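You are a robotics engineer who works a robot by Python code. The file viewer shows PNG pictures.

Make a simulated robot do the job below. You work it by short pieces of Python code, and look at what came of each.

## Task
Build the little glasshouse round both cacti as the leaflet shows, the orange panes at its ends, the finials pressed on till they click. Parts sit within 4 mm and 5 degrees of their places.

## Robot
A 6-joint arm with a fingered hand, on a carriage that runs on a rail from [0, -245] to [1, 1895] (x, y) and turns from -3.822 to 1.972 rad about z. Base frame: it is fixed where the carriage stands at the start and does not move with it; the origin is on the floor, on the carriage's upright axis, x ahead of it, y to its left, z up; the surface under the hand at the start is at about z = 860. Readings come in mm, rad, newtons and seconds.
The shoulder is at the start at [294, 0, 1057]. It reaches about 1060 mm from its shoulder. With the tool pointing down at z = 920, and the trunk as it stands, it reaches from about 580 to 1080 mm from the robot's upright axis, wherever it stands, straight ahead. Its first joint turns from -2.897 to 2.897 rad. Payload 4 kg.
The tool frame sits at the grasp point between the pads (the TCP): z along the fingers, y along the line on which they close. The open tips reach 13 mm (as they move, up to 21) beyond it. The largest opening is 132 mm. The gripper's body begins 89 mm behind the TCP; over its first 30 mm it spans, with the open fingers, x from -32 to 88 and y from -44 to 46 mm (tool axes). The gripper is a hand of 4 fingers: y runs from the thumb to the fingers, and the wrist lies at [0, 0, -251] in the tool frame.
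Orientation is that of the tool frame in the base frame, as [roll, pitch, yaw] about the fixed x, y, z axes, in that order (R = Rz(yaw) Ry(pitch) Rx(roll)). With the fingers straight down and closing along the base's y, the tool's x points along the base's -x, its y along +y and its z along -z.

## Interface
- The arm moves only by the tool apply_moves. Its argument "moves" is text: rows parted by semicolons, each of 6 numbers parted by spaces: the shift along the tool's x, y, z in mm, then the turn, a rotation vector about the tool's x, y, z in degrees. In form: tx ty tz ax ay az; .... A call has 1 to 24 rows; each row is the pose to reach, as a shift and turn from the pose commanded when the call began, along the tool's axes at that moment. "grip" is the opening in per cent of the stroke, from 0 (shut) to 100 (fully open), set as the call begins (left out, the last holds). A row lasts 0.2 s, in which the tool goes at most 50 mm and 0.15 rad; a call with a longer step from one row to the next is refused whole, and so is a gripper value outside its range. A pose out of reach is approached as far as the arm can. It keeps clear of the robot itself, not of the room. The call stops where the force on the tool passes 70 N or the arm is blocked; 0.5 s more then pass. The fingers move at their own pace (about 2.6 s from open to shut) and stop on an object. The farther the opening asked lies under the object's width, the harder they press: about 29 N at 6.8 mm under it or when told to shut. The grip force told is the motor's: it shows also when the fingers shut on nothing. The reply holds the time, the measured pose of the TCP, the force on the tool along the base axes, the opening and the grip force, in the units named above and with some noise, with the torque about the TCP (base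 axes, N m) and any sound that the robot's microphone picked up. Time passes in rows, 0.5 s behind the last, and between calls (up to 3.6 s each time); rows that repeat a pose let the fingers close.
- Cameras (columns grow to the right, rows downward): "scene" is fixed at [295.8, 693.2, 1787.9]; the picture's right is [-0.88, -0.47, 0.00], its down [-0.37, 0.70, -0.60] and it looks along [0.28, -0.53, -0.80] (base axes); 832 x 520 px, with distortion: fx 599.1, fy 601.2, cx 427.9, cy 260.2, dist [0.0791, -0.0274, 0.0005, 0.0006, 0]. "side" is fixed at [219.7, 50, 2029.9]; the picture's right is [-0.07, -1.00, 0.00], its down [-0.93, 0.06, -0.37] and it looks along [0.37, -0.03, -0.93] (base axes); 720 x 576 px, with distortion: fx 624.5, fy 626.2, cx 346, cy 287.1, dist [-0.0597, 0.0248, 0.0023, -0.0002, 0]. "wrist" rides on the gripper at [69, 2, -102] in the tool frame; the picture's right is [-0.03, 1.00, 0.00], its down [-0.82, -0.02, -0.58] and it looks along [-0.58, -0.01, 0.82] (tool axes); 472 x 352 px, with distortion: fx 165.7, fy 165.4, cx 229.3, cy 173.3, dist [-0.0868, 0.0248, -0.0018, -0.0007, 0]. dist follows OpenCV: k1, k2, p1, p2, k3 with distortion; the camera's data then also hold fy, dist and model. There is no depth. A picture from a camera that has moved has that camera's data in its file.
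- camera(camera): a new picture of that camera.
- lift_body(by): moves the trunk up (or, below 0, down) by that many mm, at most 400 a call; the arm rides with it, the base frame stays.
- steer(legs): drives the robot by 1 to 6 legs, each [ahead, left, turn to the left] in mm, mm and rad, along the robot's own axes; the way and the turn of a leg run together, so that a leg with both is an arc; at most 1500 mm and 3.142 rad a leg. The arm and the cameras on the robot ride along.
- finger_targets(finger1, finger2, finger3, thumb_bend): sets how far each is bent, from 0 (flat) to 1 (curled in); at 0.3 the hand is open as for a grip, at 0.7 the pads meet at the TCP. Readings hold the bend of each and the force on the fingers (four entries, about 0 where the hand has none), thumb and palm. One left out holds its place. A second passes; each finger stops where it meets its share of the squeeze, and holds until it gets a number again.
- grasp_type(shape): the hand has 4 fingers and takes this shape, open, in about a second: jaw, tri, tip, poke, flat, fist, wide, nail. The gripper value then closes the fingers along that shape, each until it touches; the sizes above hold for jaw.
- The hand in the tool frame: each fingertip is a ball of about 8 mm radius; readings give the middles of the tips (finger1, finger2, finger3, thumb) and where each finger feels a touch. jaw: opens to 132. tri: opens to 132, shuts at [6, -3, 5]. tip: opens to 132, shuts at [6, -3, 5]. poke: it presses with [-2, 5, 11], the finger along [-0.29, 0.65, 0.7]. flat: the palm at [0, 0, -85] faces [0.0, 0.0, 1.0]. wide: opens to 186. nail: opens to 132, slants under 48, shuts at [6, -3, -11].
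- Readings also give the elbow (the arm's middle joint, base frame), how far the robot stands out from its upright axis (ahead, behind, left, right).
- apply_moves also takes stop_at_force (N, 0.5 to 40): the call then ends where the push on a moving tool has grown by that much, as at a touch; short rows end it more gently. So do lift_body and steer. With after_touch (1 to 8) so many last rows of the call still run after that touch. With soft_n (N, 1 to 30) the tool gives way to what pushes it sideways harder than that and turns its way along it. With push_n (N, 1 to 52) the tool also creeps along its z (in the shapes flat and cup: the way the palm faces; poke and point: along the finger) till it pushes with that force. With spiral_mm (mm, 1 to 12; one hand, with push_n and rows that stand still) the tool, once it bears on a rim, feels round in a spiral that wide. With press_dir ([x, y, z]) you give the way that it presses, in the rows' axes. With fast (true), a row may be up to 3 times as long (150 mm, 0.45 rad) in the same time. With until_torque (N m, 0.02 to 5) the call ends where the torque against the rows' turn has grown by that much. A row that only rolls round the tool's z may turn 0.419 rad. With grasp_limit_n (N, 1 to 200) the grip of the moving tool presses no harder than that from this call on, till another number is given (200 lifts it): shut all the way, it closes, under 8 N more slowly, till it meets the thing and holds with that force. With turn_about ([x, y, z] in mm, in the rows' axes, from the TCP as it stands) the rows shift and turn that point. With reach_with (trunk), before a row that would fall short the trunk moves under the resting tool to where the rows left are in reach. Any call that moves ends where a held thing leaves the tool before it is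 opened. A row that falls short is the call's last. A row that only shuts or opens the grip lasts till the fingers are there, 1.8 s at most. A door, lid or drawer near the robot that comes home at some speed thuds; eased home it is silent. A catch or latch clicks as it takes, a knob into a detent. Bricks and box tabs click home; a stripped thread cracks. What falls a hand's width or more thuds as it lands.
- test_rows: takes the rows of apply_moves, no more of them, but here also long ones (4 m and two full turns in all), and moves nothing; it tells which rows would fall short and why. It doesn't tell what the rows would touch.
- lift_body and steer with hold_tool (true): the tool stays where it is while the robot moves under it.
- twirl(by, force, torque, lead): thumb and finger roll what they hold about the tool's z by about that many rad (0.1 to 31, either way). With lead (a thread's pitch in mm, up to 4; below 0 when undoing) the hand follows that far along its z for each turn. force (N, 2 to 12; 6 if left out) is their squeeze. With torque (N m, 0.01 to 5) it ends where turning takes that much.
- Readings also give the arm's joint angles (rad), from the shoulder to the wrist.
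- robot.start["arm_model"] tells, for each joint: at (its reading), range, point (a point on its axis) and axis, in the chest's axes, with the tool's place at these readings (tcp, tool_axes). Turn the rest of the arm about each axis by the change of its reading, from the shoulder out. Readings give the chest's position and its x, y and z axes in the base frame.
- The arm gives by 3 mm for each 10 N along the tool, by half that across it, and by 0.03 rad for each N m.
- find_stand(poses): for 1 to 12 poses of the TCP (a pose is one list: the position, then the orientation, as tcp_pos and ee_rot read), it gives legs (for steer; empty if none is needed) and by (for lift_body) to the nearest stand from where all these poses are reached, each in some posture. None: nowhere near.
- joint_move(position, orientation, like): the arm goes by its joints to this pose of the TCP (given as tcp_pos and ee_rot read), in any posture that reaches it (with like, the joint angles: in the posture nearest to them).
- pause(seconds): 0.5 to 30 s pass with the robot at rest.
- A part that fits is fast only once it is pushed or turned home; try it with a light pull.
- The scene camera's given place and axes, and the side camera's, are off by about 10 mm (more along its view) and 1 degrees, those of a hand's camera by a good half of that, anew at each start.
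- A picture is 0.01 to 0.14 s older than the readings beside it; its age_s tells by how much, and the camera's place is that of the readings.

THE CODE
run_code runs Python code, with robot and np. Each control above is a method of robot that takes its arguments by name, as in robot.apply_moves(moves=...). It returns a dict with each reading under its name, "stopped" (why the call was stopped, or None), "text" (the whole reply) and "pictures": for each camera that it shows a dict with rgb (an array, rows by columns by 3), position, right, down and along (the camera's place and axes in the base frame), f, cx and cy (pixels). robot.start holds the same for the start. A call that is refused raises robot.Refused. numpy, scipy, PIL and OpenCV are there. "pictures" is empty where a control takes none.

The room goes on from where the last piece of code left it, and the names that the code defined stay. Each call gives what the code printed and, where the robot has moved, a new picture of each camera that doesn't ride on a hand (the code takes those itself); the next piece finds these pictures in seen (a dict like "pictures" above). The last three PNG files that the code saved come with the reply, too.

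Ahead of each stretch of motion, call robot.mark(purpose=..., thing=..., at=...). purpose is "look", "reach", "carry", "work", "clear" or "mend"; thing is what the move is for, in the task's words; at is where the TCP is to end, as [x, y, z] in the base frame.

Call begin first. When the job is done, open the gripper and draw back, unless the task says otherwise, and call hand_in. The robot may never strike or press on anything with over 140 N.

Request:
begin()

```text
The code runs in /workdir/runs/start0.
time_s: 0.0
tcp_pos: [594.4, -190.2, 1112.1]
ee_rot: [-3.141, -0.001, 3.14]
ft_force: [0.7, -0.1, 0.0]
wrist_torque: [-0.01, -0.02, 0.01]
finger_gap: 132.0
finger_force: 0.1
shape: jaw
bend: [0.3, 0.3, 0.3, 0.3]
finger forces: [0.0, 0.0, 0.0, 0.0, 0.0, 0.0]
fingertips: [[17.6, 74.8, 5.0], [-18.3, 73.8, 4.5], [-17.8, -74.9, 5.7], [17.9, -74.4, 4.7]]
joint angles: [0.567, -0.101, 0.0, 2.1, 0.0, 1.145, -2.138]
elbow: [290.6, 1.1, 1483.0]
trunk travel left (down, up): [-373.0, 255.0]
robot x, y, heading: [-1.7, 2.7, -0.005]
stands out: [652.0, 300.0, 2125.0, 475.0]
chest position: [293.9, 0.1, 1057.5]
chest axes: [[1.0, 0.0, 0.0], [0.0, 1.0, 0.0], [0.0, 0.0, 1.0]]
at 0 s; pictures: scene, side
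```

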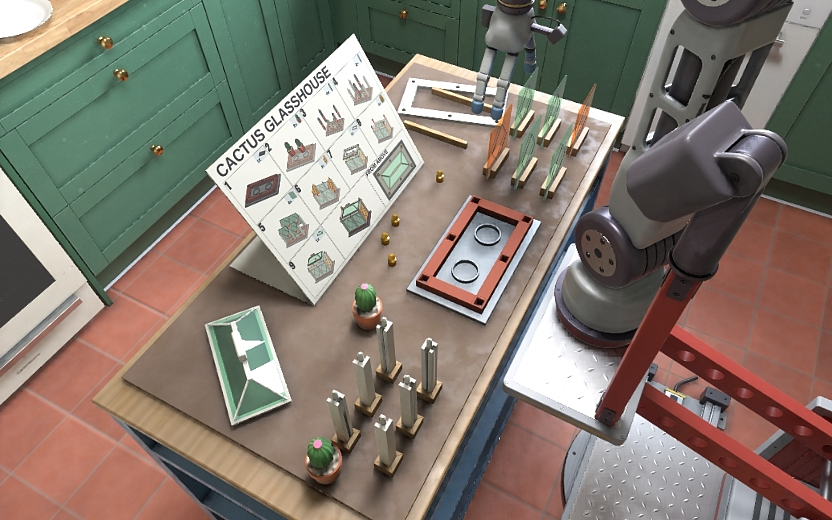

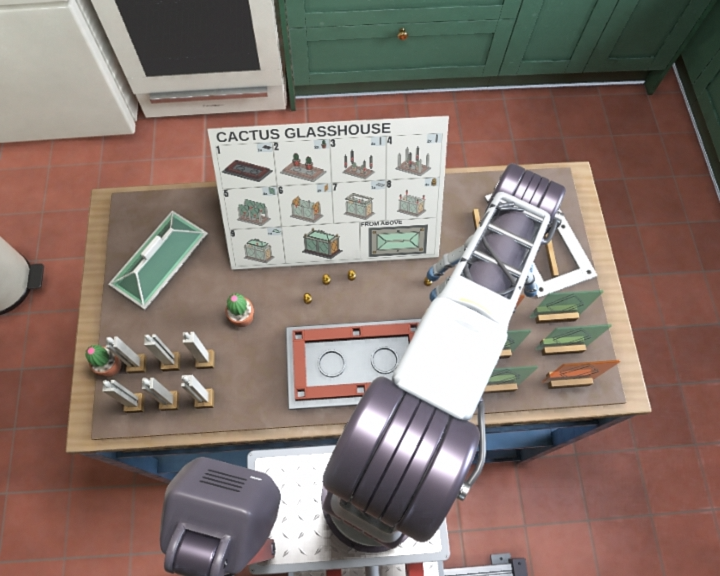

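```python
from PIL import Image
import cv2
print(robot.start.keys())
print(robot.start['text'])
print(robot.start['arm_model'])
P=robot.start['pictures']
for k in P:
    print(k,{a:b for a,b in P[k].items() if a!='rgb'})
def crop(img,box,s,name):
    im=Image.fromarray(img).crop(box)
    im=im.resize((int(im.width*s),int(im.height*s)),Image.LANCZOS)
    im.save(name)
crop(P['side']['rgb'],(200,110,460,275),5,'a.png')
crop(P['scene']['rgb'],(200,25,430,310),4,'b.png')
r=robot.camera(camera='wrist')
w=r['pictures']['wrist']
print({a:b for a,b in w.items() if a!='rgb'})
crop(w['rgb'],(0,0,472,352),3,'c.png')
```

```text
dict_keys(['stopped', 'text', 'time_s', 'tcp_pos', 'ee_rot', 'ft_force', 'wrist_torque', 'finger_gap', 'finger_force', 'shape', 'bend', 'finger forces', 'fingertips', 'joint angles', 'elbow', 'trunk travel left (down, up)', 'robot x, y, heading', 'stands out', 'chest position', 'chest axes', 'pictures', 'arm_model'])
time_s: 0.0
tcp_pos: [594.4, -190.2, 1112.1]
ee_rot: [-3.141, -0.001, 3.14]
ft_force: [0.7, -0.1, 0.0]
wrist_torque: [-0.01, -0.02, 0.01]
finger_gap: 132.0
finger_force: 0.1
shape: jaw
bend: [0.3, 0.3, 0.3, 0.3]
finger forces: [0.0, 0.0, 0.0, 0.0, 0.0, 0.0]
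fingertips: [[17.6, 74.8, 5.0], [-18.3, 73.8, 4.5], [-17.8, -74.9, 5.7], [17.9, -74.4, 4.7]]
joint angles: [0.567, -0.101, 0.0, 2.1, 0.0, 1.145, -2.138]
elbow: [290.6, 1.1, 1483.0]
trunk travel left (down, up): [-373.0, 255.0]
robot x, y, heading: [-1.7, 2.7, -0.005]
stands out: [652.0, 300.0, 2125.0, 475.0]
chest position: [293.9, 0.1, 1057.5]
chest axes: [[1.0, 0.0, 0.0], [0.0, 1.0, 0.0], [0.0, 0.0, 1.0]]
{'at': [0.56723, -0.1021, 0.0, 2.09963, 0.0, 1.14406, -2.13803], 'range': [[-2.86234, 2.86234], [-1.46608, 2.05949], [0.0, 0.0], [0.03491, 2.56563], [-2.86234, 2.86234], [-2.00713, 2.00713], [-3.00197, 3.00197]], 'point': [[0.0, 0.0, -162.5], [0.0, 0.0, 0.0], [-10.9, 7.0, 126.5], [-2.8, 1.8, 425.9], [103.5, -66.0, 412.5], [299.8, -191.0, 306.7], [299.8, -191.0, 236.7]], 'axis': [[0.0, 0.0, -1.0], [0.5373, 0.8434, 0.0], [0.0, 0.0, 0.0], [0.5373, 0.8434, 0.0], [0.7678, -0.4891, -0.4139], [0.5373, 0.8434, -0.0001], [-0.0001, 0.0, -1.0]], 'slides': [False, False, False, False, False, False, False], 'tcp': [299.8, -191.0, 55.4], 'tool_axes': [[-1.0, 0.0, 0.0001], [0.0, 1.0, 0.0], [-0.0001, 0.0, -1.0]]}
scene {'position': array([ 295.8,  693.2, 1787.9]), 'right': array([-0.8839, -0.4677,  0.    ]), 'down': array([-0.3724,  0.7039, -0.6049]), 'along': array([ 0.2829, -0.5347, -0.7963]), 'f': 599.1, 'cx': 427.9, 'cy': 260.2, 'fy': 601.2, 'dist': array([ 0.0791, -0.0274,  0.0005,  0.0006,  0.    ]), 'model': 'radial', 'age_s': 0.032}
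wrist {'position': array([ 524.4, -187.8, 1213.2]), 'right': array([ 2.440e-02,  9.997e-01, -4.000e-04]), 'down': array([ 0.8154, -0.0196,  0.5786]), 'along': array([ 0.5785, -0.0145, -0.8157]), 'f': 165.7, 'cx': 229.3, 'cy': 173.3, 'fy': 165.4, 'dist': array([-0.0868,  0.0248, -0.0018, -0.0007,  0.    ]), 'model': 'radial', 'age_s': 0.031}
side {'position': array([ 219.7,   50. , 2029.9]), 'right': array([-0.0694, -0.9976,  0.    ]), 'down': array([-0.927 ,  0.0645, -0.3696]), 'along': array([ 0.3687, -0.0256, -0.9292]), 'f': 624.5, 'cx': 346.0, 'cy': 287.1, 'fy': 626.2, 'dist': array([-0.0597,  0.0248,  0.0023, -0.0002,  0.    ]), 'model': 'radial', 'age_s': 0.035}
{'position': array([ 524.4, -187.8, 1213.2]), 'right': array([ 2.440e-02,  9.997e-01, -4.000e-04]), 'down': array([ 0.8154, -0.0196,  0.5786]), 'along': array([ 0.5785, -0.0145, -0.8157]), 'f': 165.7, 'cx': 229.3, 'cy': 173.3, 'fy': 165.4, 'dist': array([-0.0868,  0.0248, -0.0018, -0.0007,  0.    ]), 'model': 'radial', 'age_s': 0.031}
at 0 s; pictures: a.png, b.png, c.png
```

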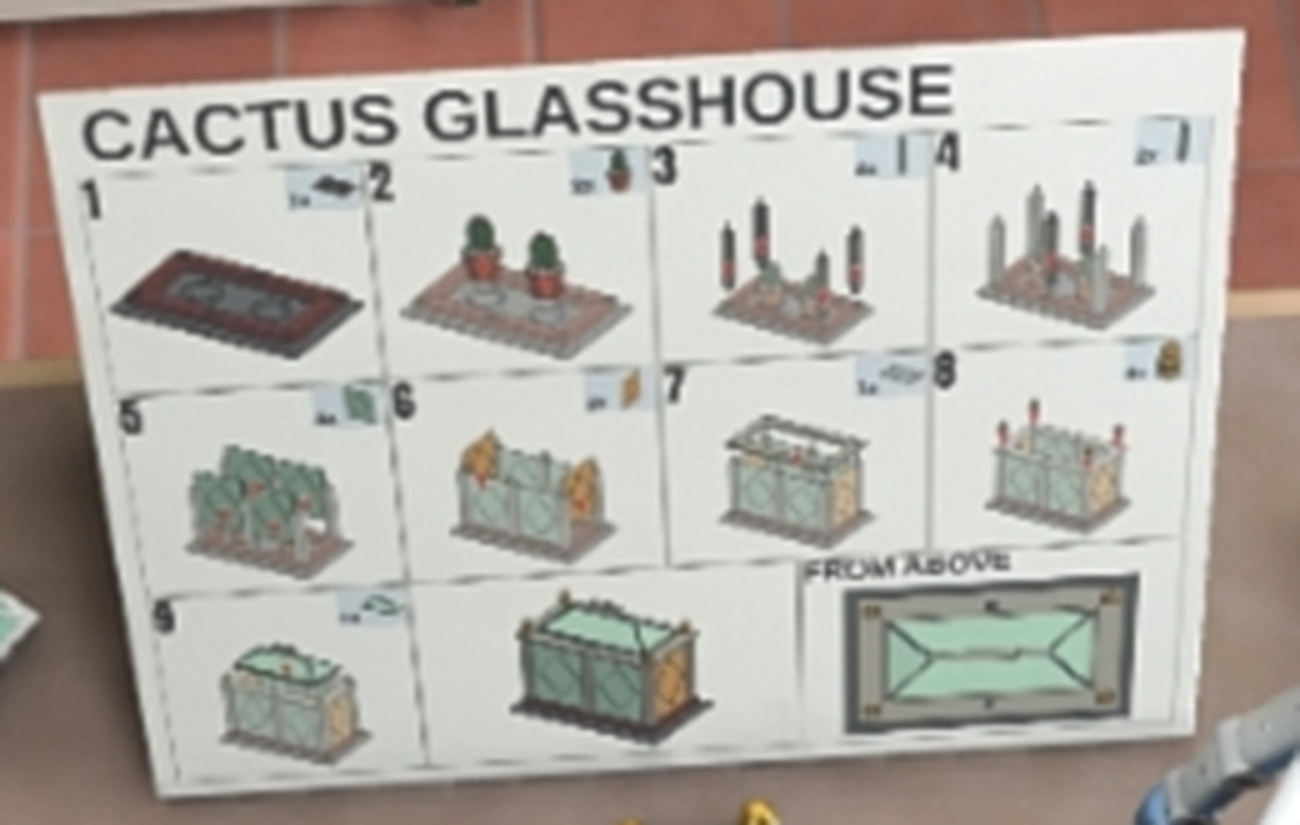

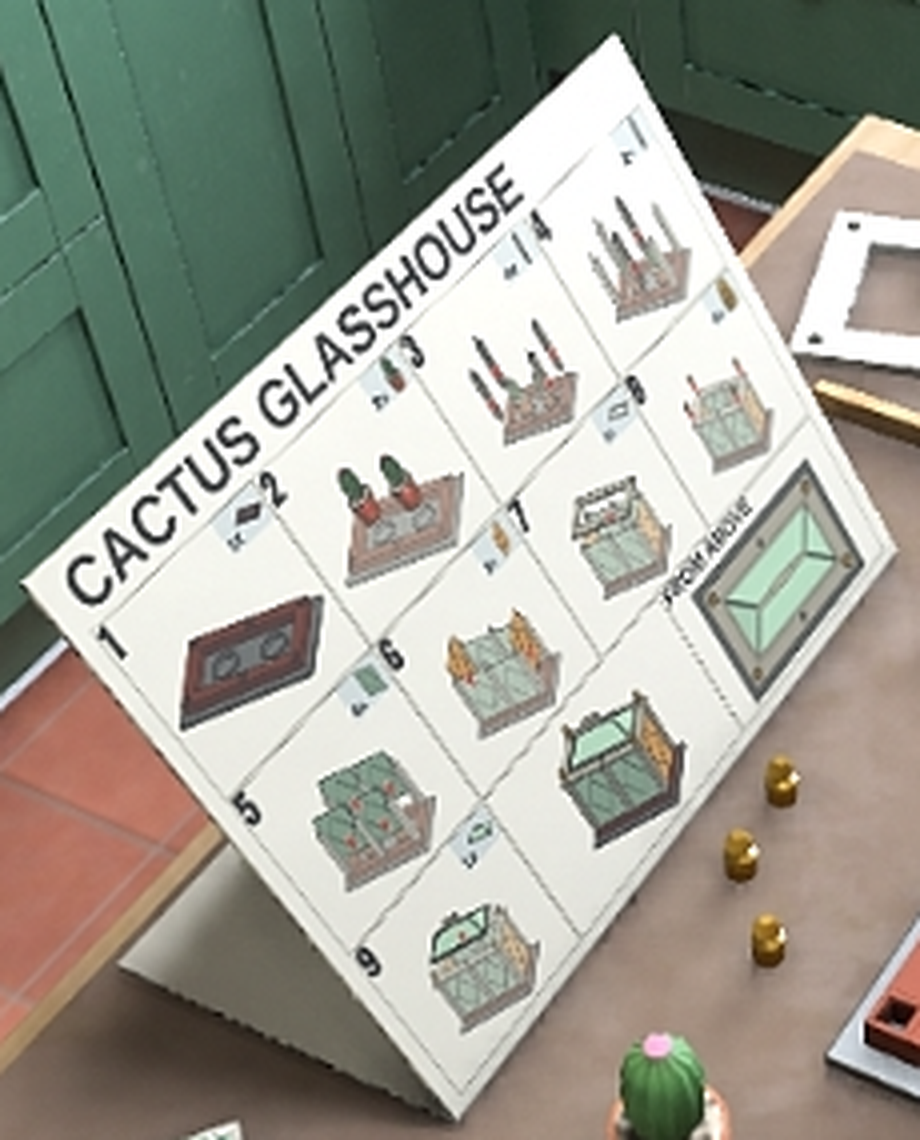

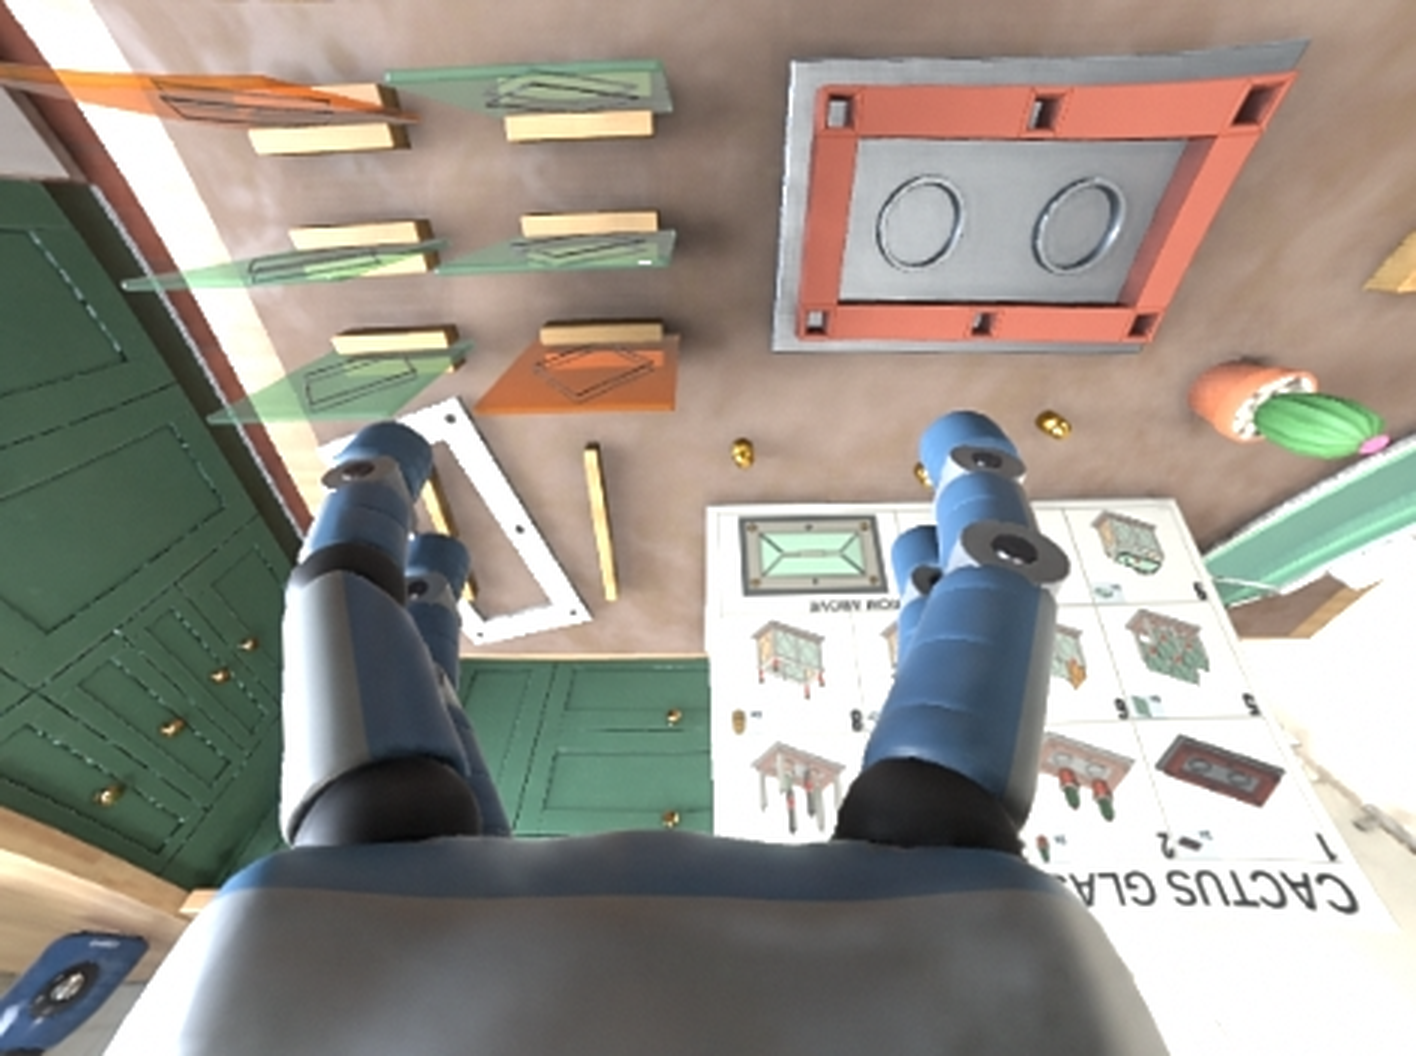

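```python
def grab(cam,n=6):
    ims=[];
    for i in range(n):
        r=robot.camera(camera=cam); p=r['pictures'][cam]; ims.append(p['rgb'].astype(np.float32))
    q=dict(p); q['rgb']=np.clip(np.mean(ims,0)+.5,0,255).astype(np.uint8); q['f32']=np.mean(ims,0)
    return q
S0=grab('scene',10); D0=grab('side',10); W0=grab('wrist',10)
crop(S0['rgb'],(285,270,465,500),6,'a.png')
crop(D0['rgb'],(70,280,270,430),7,'b.png')
crop(S0['rgb'],(380,40,630,330),4.5,'c.png')
```

```text
at 0 s; pictures: a.png, b.png, c.png
```

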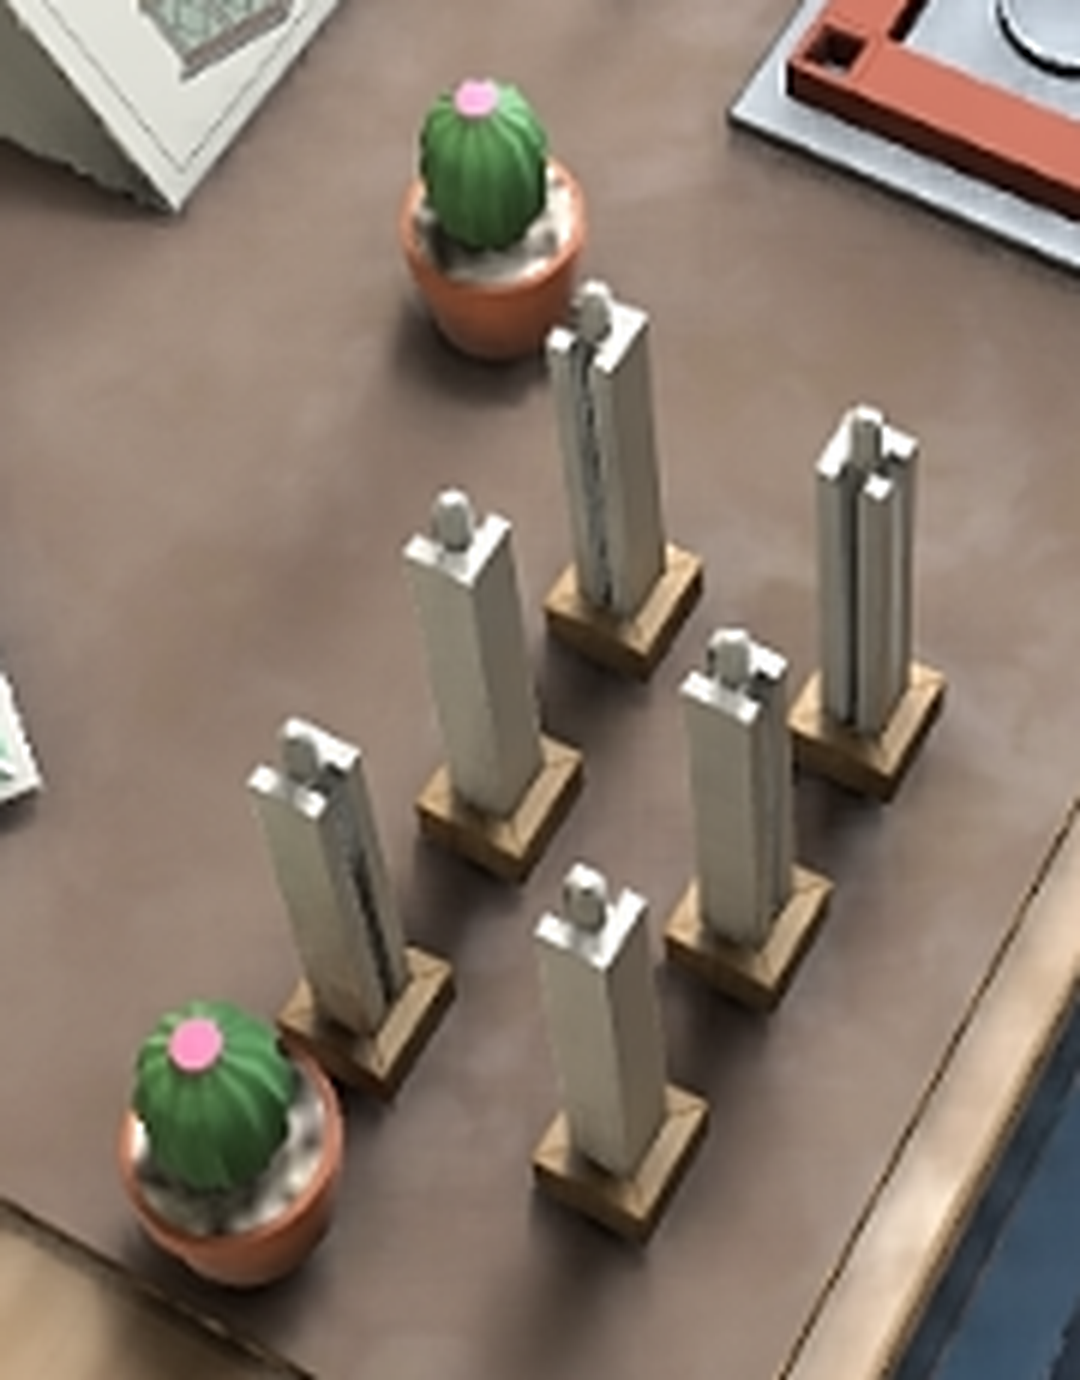

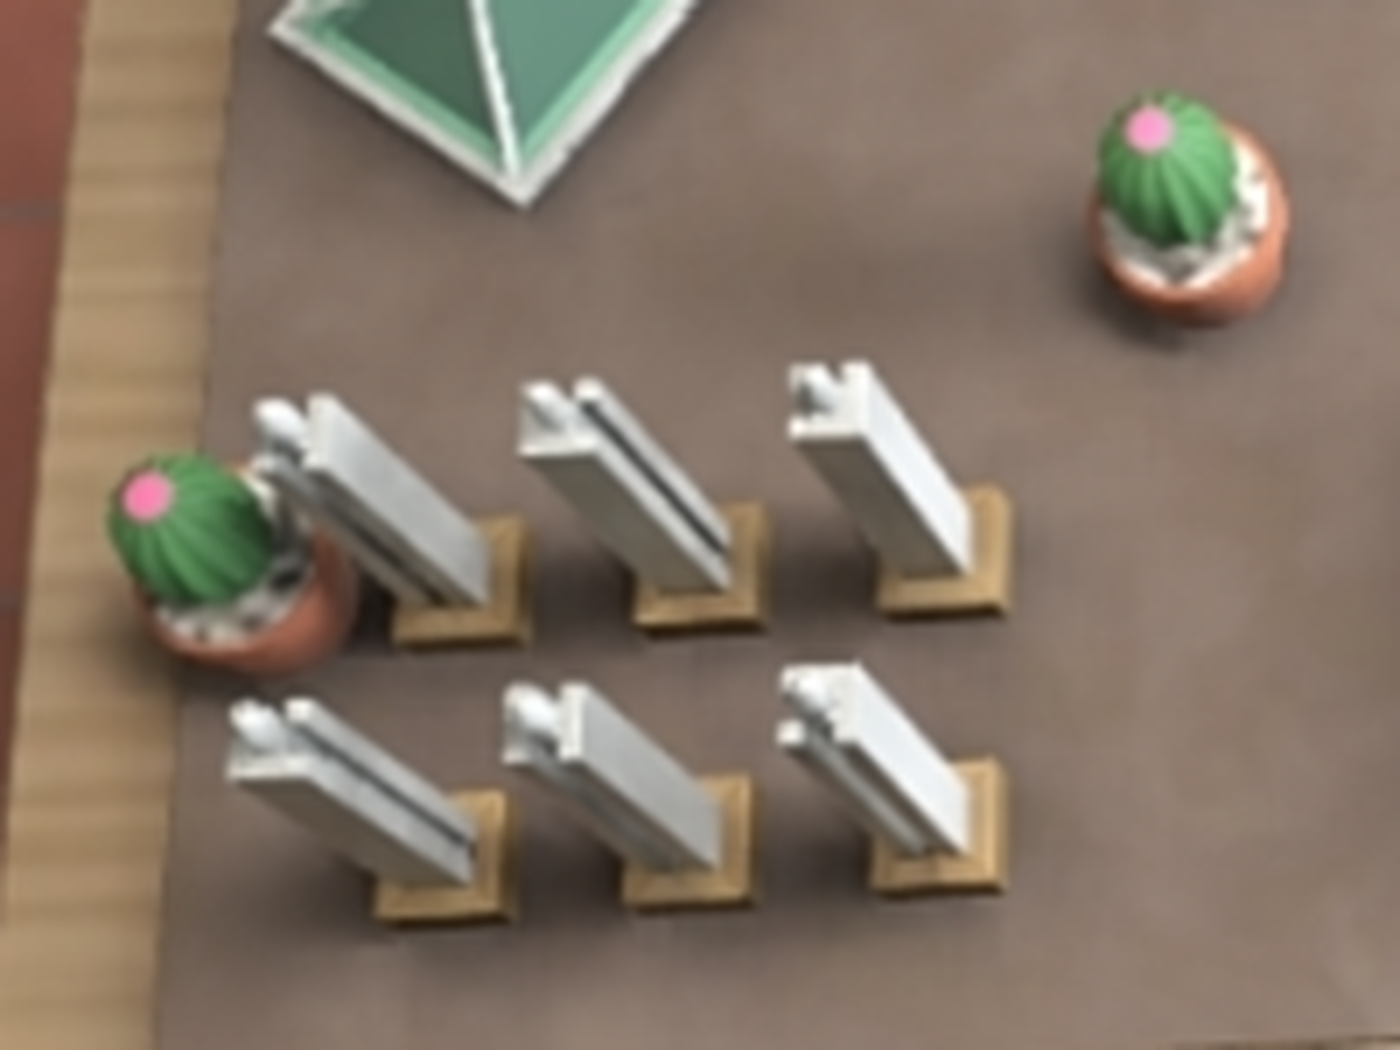

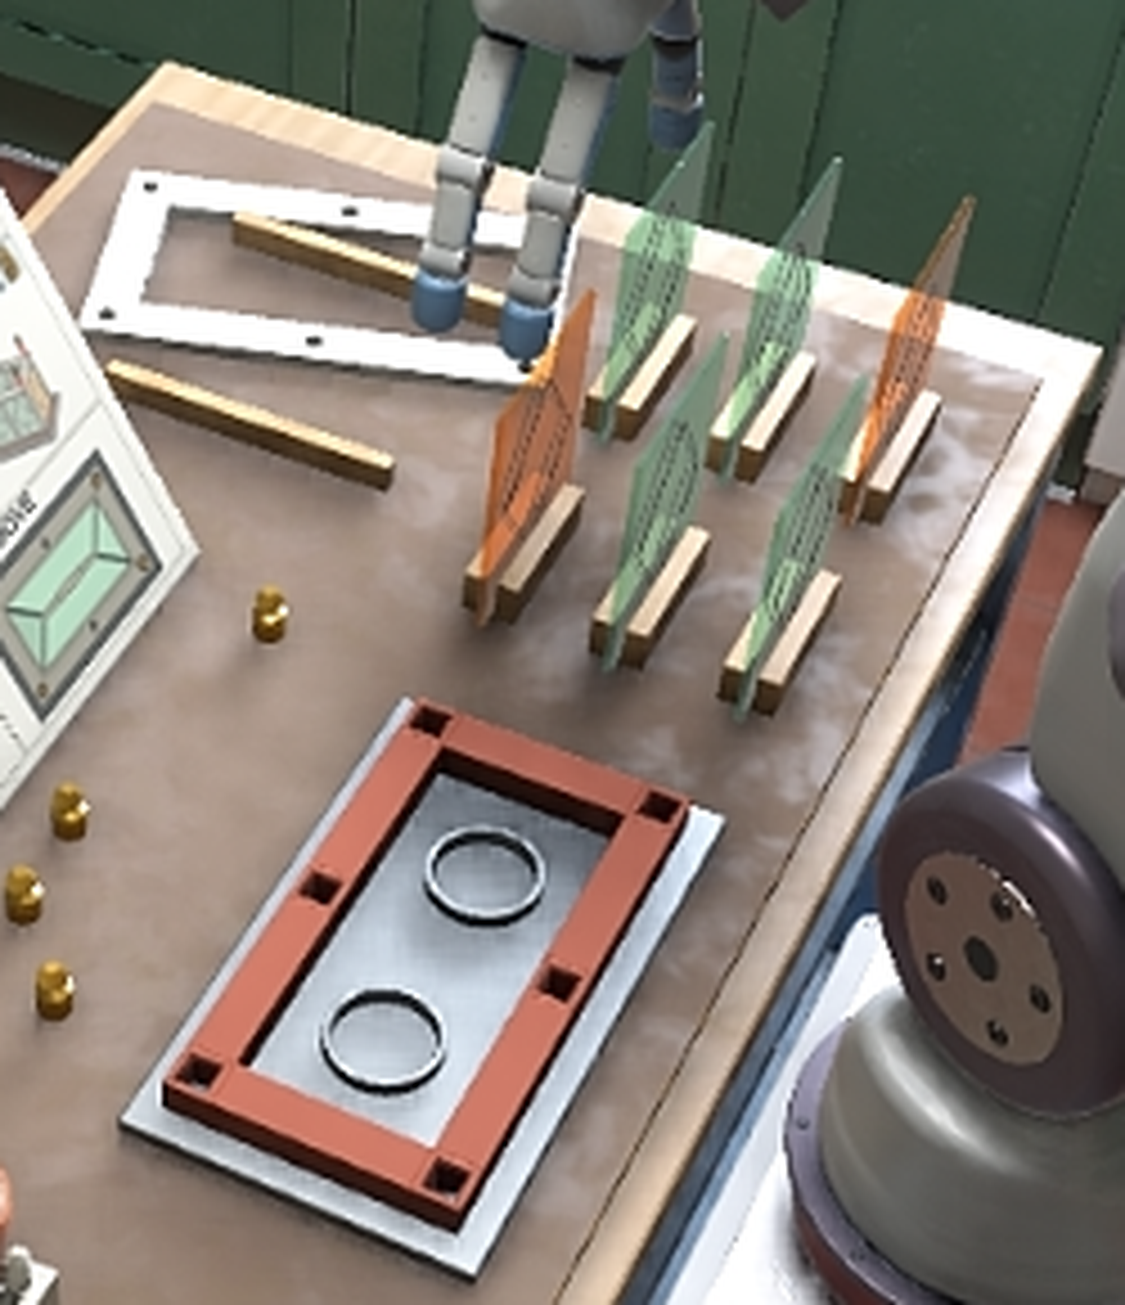

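```python
from scipy.spatial.transform import Rotation as Ro
from scipy.optimize import least_squares
from PIL import ImageDraw
def Rcam(c):
    R=np.array([c['right'],c['down'],c['along']],float)
    u,s,vt=np.linalg.svd(R); return u@vt
def KK(c): return np.array([[c['f'],0,c['cx']],[0,c['fy'],c['cy']],[0,0,1.]])
def proj(c,X):
    X=np.atleast_2d(np.array(X,float))
    Y=(X-c['position'])@Rcam(c).T
    x=Y[:,0]/Y[:,2]; y=Y[:,1]/Y[:,2]; k1,k2,p1,p2,k3=c['dist']; r2=x*x+y*y
    d=1+k1*r2+k2*r2*r2+k3*r2**3
    xd=x*d+2*p1*x*y+p2*(r2+2*x*x); yd=y*d+p1*(r2+2*y*y)+2*p2*x*y
    return np.stack([c['f']*xd+c['cx'],c['fy']*yd+c['cy']],1)
def ray(c,uv):
    uv=np.atleast_2d(np.array(uv,float))
    n=cv2.undistortPointsIter(uv.reshape(-1,1,2),KK(c),np.array(c['dist'],float),None,None,(3,100,1e-9)).reshape(-1,2)
    d=np.c_[n,np.ones(len(n))]@Rcam(c)
    return d/np.linalg.norm(d,axis=1)[:,None]
def onz(c,uv,z):
    d=ray(c,uv); t=(z-c['position'][2])/d[:,2]
    return c['position']+d*t[:,None]
def tri(obs):
    A=np.zeros((3,3));b=np.zeros(3)
    for c,uv in obs:
        d=ray(c,uv)[0]; M=np.eye(3)-np.outer(d,d); A+=M; b+=M@c['position']
    X=np.linalg.solve(A,b)
    return X,[np.round(proj(c,X)[0]-uv,2) for c,uv in obs]
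def zoom(c,box,s,name=None,pts=None,lines=None,grid=10,gain=1.0):
    img=c['rgb'] if gain==1 else np.clip(c['rgb']*gain,0,255).astype(np.uint8)
    x0,y0,x1,y1=[int(b) for b in box]
    im=Image.fromarray(img).crop((x0,y0,x1,y1)).resize((int((x1-x0)*s),int((y1-y0)*s)),Image.BICUBIC)
    d=ImageDraw.Draw(im)
    T=lambda p:((p[0]-x0+.5)*s,(p[1]-y0+.5)*s)
    if grid:
        for u in range(-(-x0//grid)*grid,x1,grid):
            a=T((u,0))[0]; d.line([(a,0),(a,8)],fill=(255,255,0)); d.text((a+2,8),str(u),fill=(255,255,0))
        for v in range(-(-y0//grid)*grid,y1,grid):
            a=T((0,v))[1]; d.line([(0,a),(8,a)],fill=(255,255,0)); d.text((10,a-5),str(v),fill=(255,255,0))
    if pts is not None:
        for p in np.atleast_2d(pts):
            a,b=T(p); d.line([(a-4,b),(a+4,b)],fill=(0,255,255)); d.line([(a,b-4),(a,b+4)],fill=(0,255,255))
    if lines is not None:
        for L in lines:
            d.line([T(p) for p in L],fill=(0,255,255))
    if name: im.save(name)
    return im
def ortho(c,xr,yr,z,res=0.25,name=None,grid=10,polys=None):
    # picture up = +x, right = -y
    xs=np.arange(xr[1],xr[0],-res); ys=np.arange(yr[1],yr[0],-res)
    Xg,Yg=np.meshgrid(xs,ys,indexing='ij')
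    uv=proj(c,np.c_[Xg.ravel(),Yg.ravel(),np.full(Xg.size,z)]).astype(np.float32)
    img=cv2.remap(c['rgb'],uv[:,0].reshape(Xg.shape),uv[:,1].reshape(Xg.shape),cv2.INTER_CUBIC)
    im=Image.fromarray(img); d=ImageDraw.Draw(im)
    T=lambda p:((yr[1]-p[1])/res,(xr[1]-p[0])/res)
    if grid:
        for x in range(int(np.ceil(xr[0]/grid)*grid),int(xr[1]),grid):
            b=T((x,0))[1]; d.line([(0,b),(8,b)],fill=(255,255,0)); d.text((10,b-5),str(x),fill=(255,255,0))
        for y in range(int(np.ceil(yr[0]/grid)*grid),int(yr[1]),grid):
            a=T((0,y))[0]; d.line([(a,0),(a,8)],fill=(255,255,0)); d.text((a+2,8),str(y),fill=(255,255,0))
    if polys is not None:
        for L in polys: d.line([T(p) for p in L],fill=(0,255,255))
    if name: im.save(name)
    return im
zoom(D0,(410,150,650,420),5,'a.png')
zoom(W0,(0,0,250,230),6,'b.png')
zoom(W0,(240,0,472,170),6,'c.png')
```

```text
at 0 s; pictures: a.png, b.png, c.png
```

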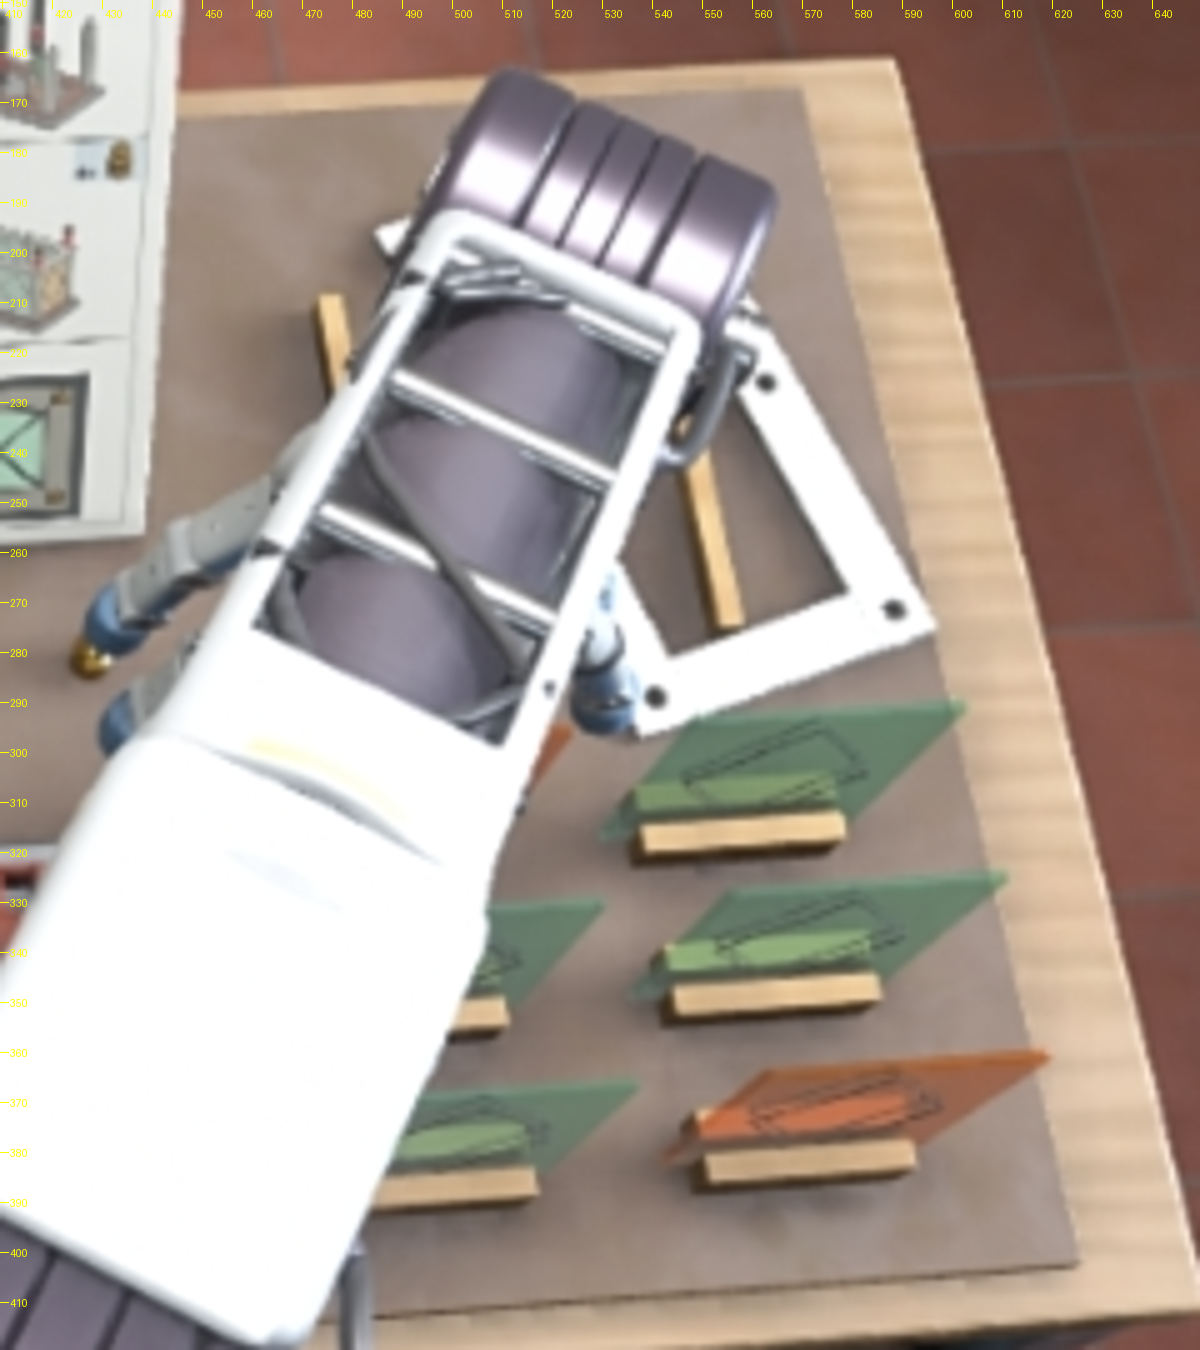

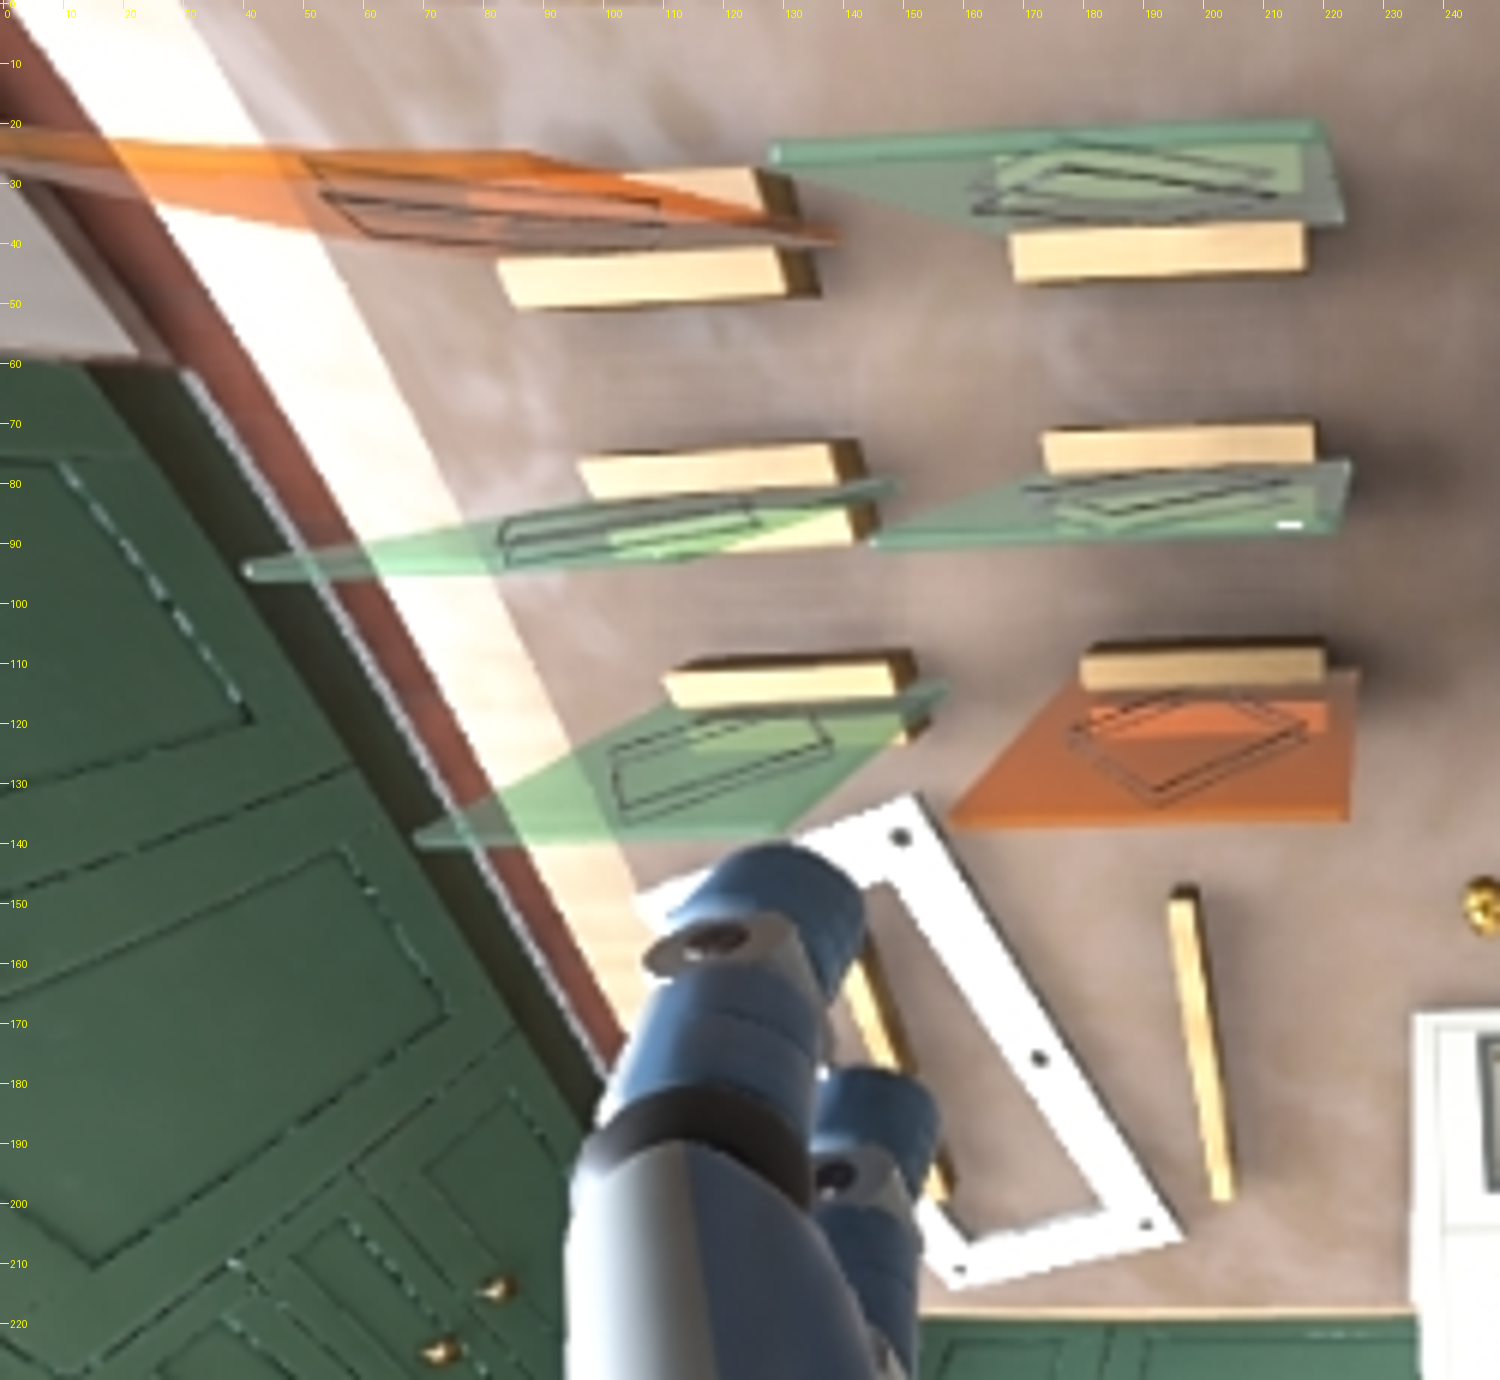

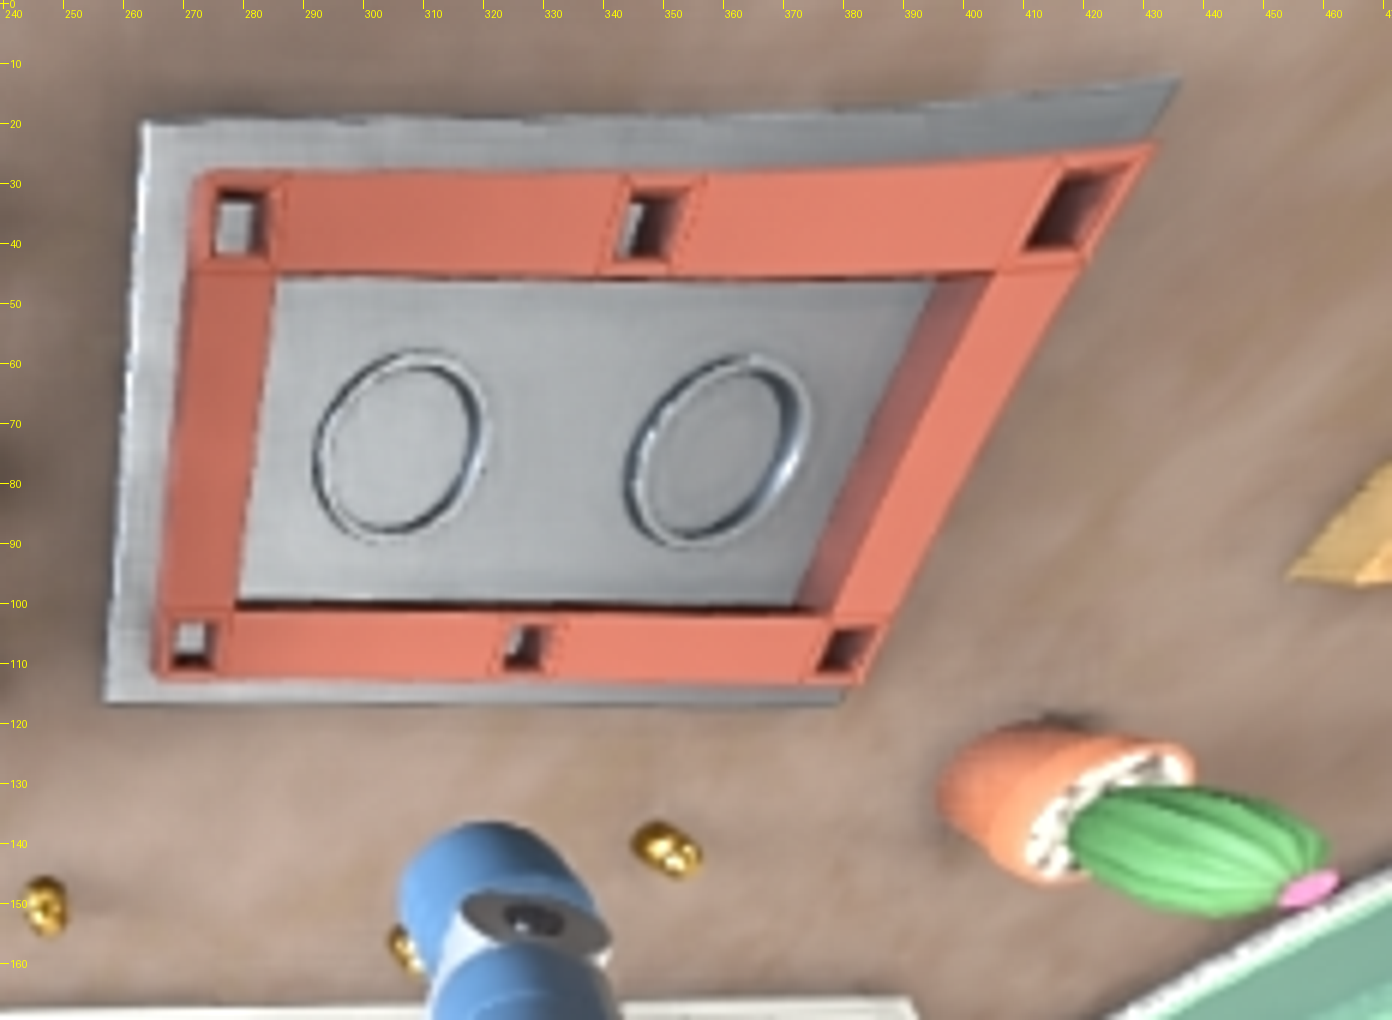

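```python
zoom(S0,(400,185,550,330),9,'a.png')
zoom(D0,(280,260,440,415),8,'b.png')
zoom(S0,(385,50,620,215),6,'c.png')
```

```text
at 0 s; pictures: a.png, b.png, c.png
```

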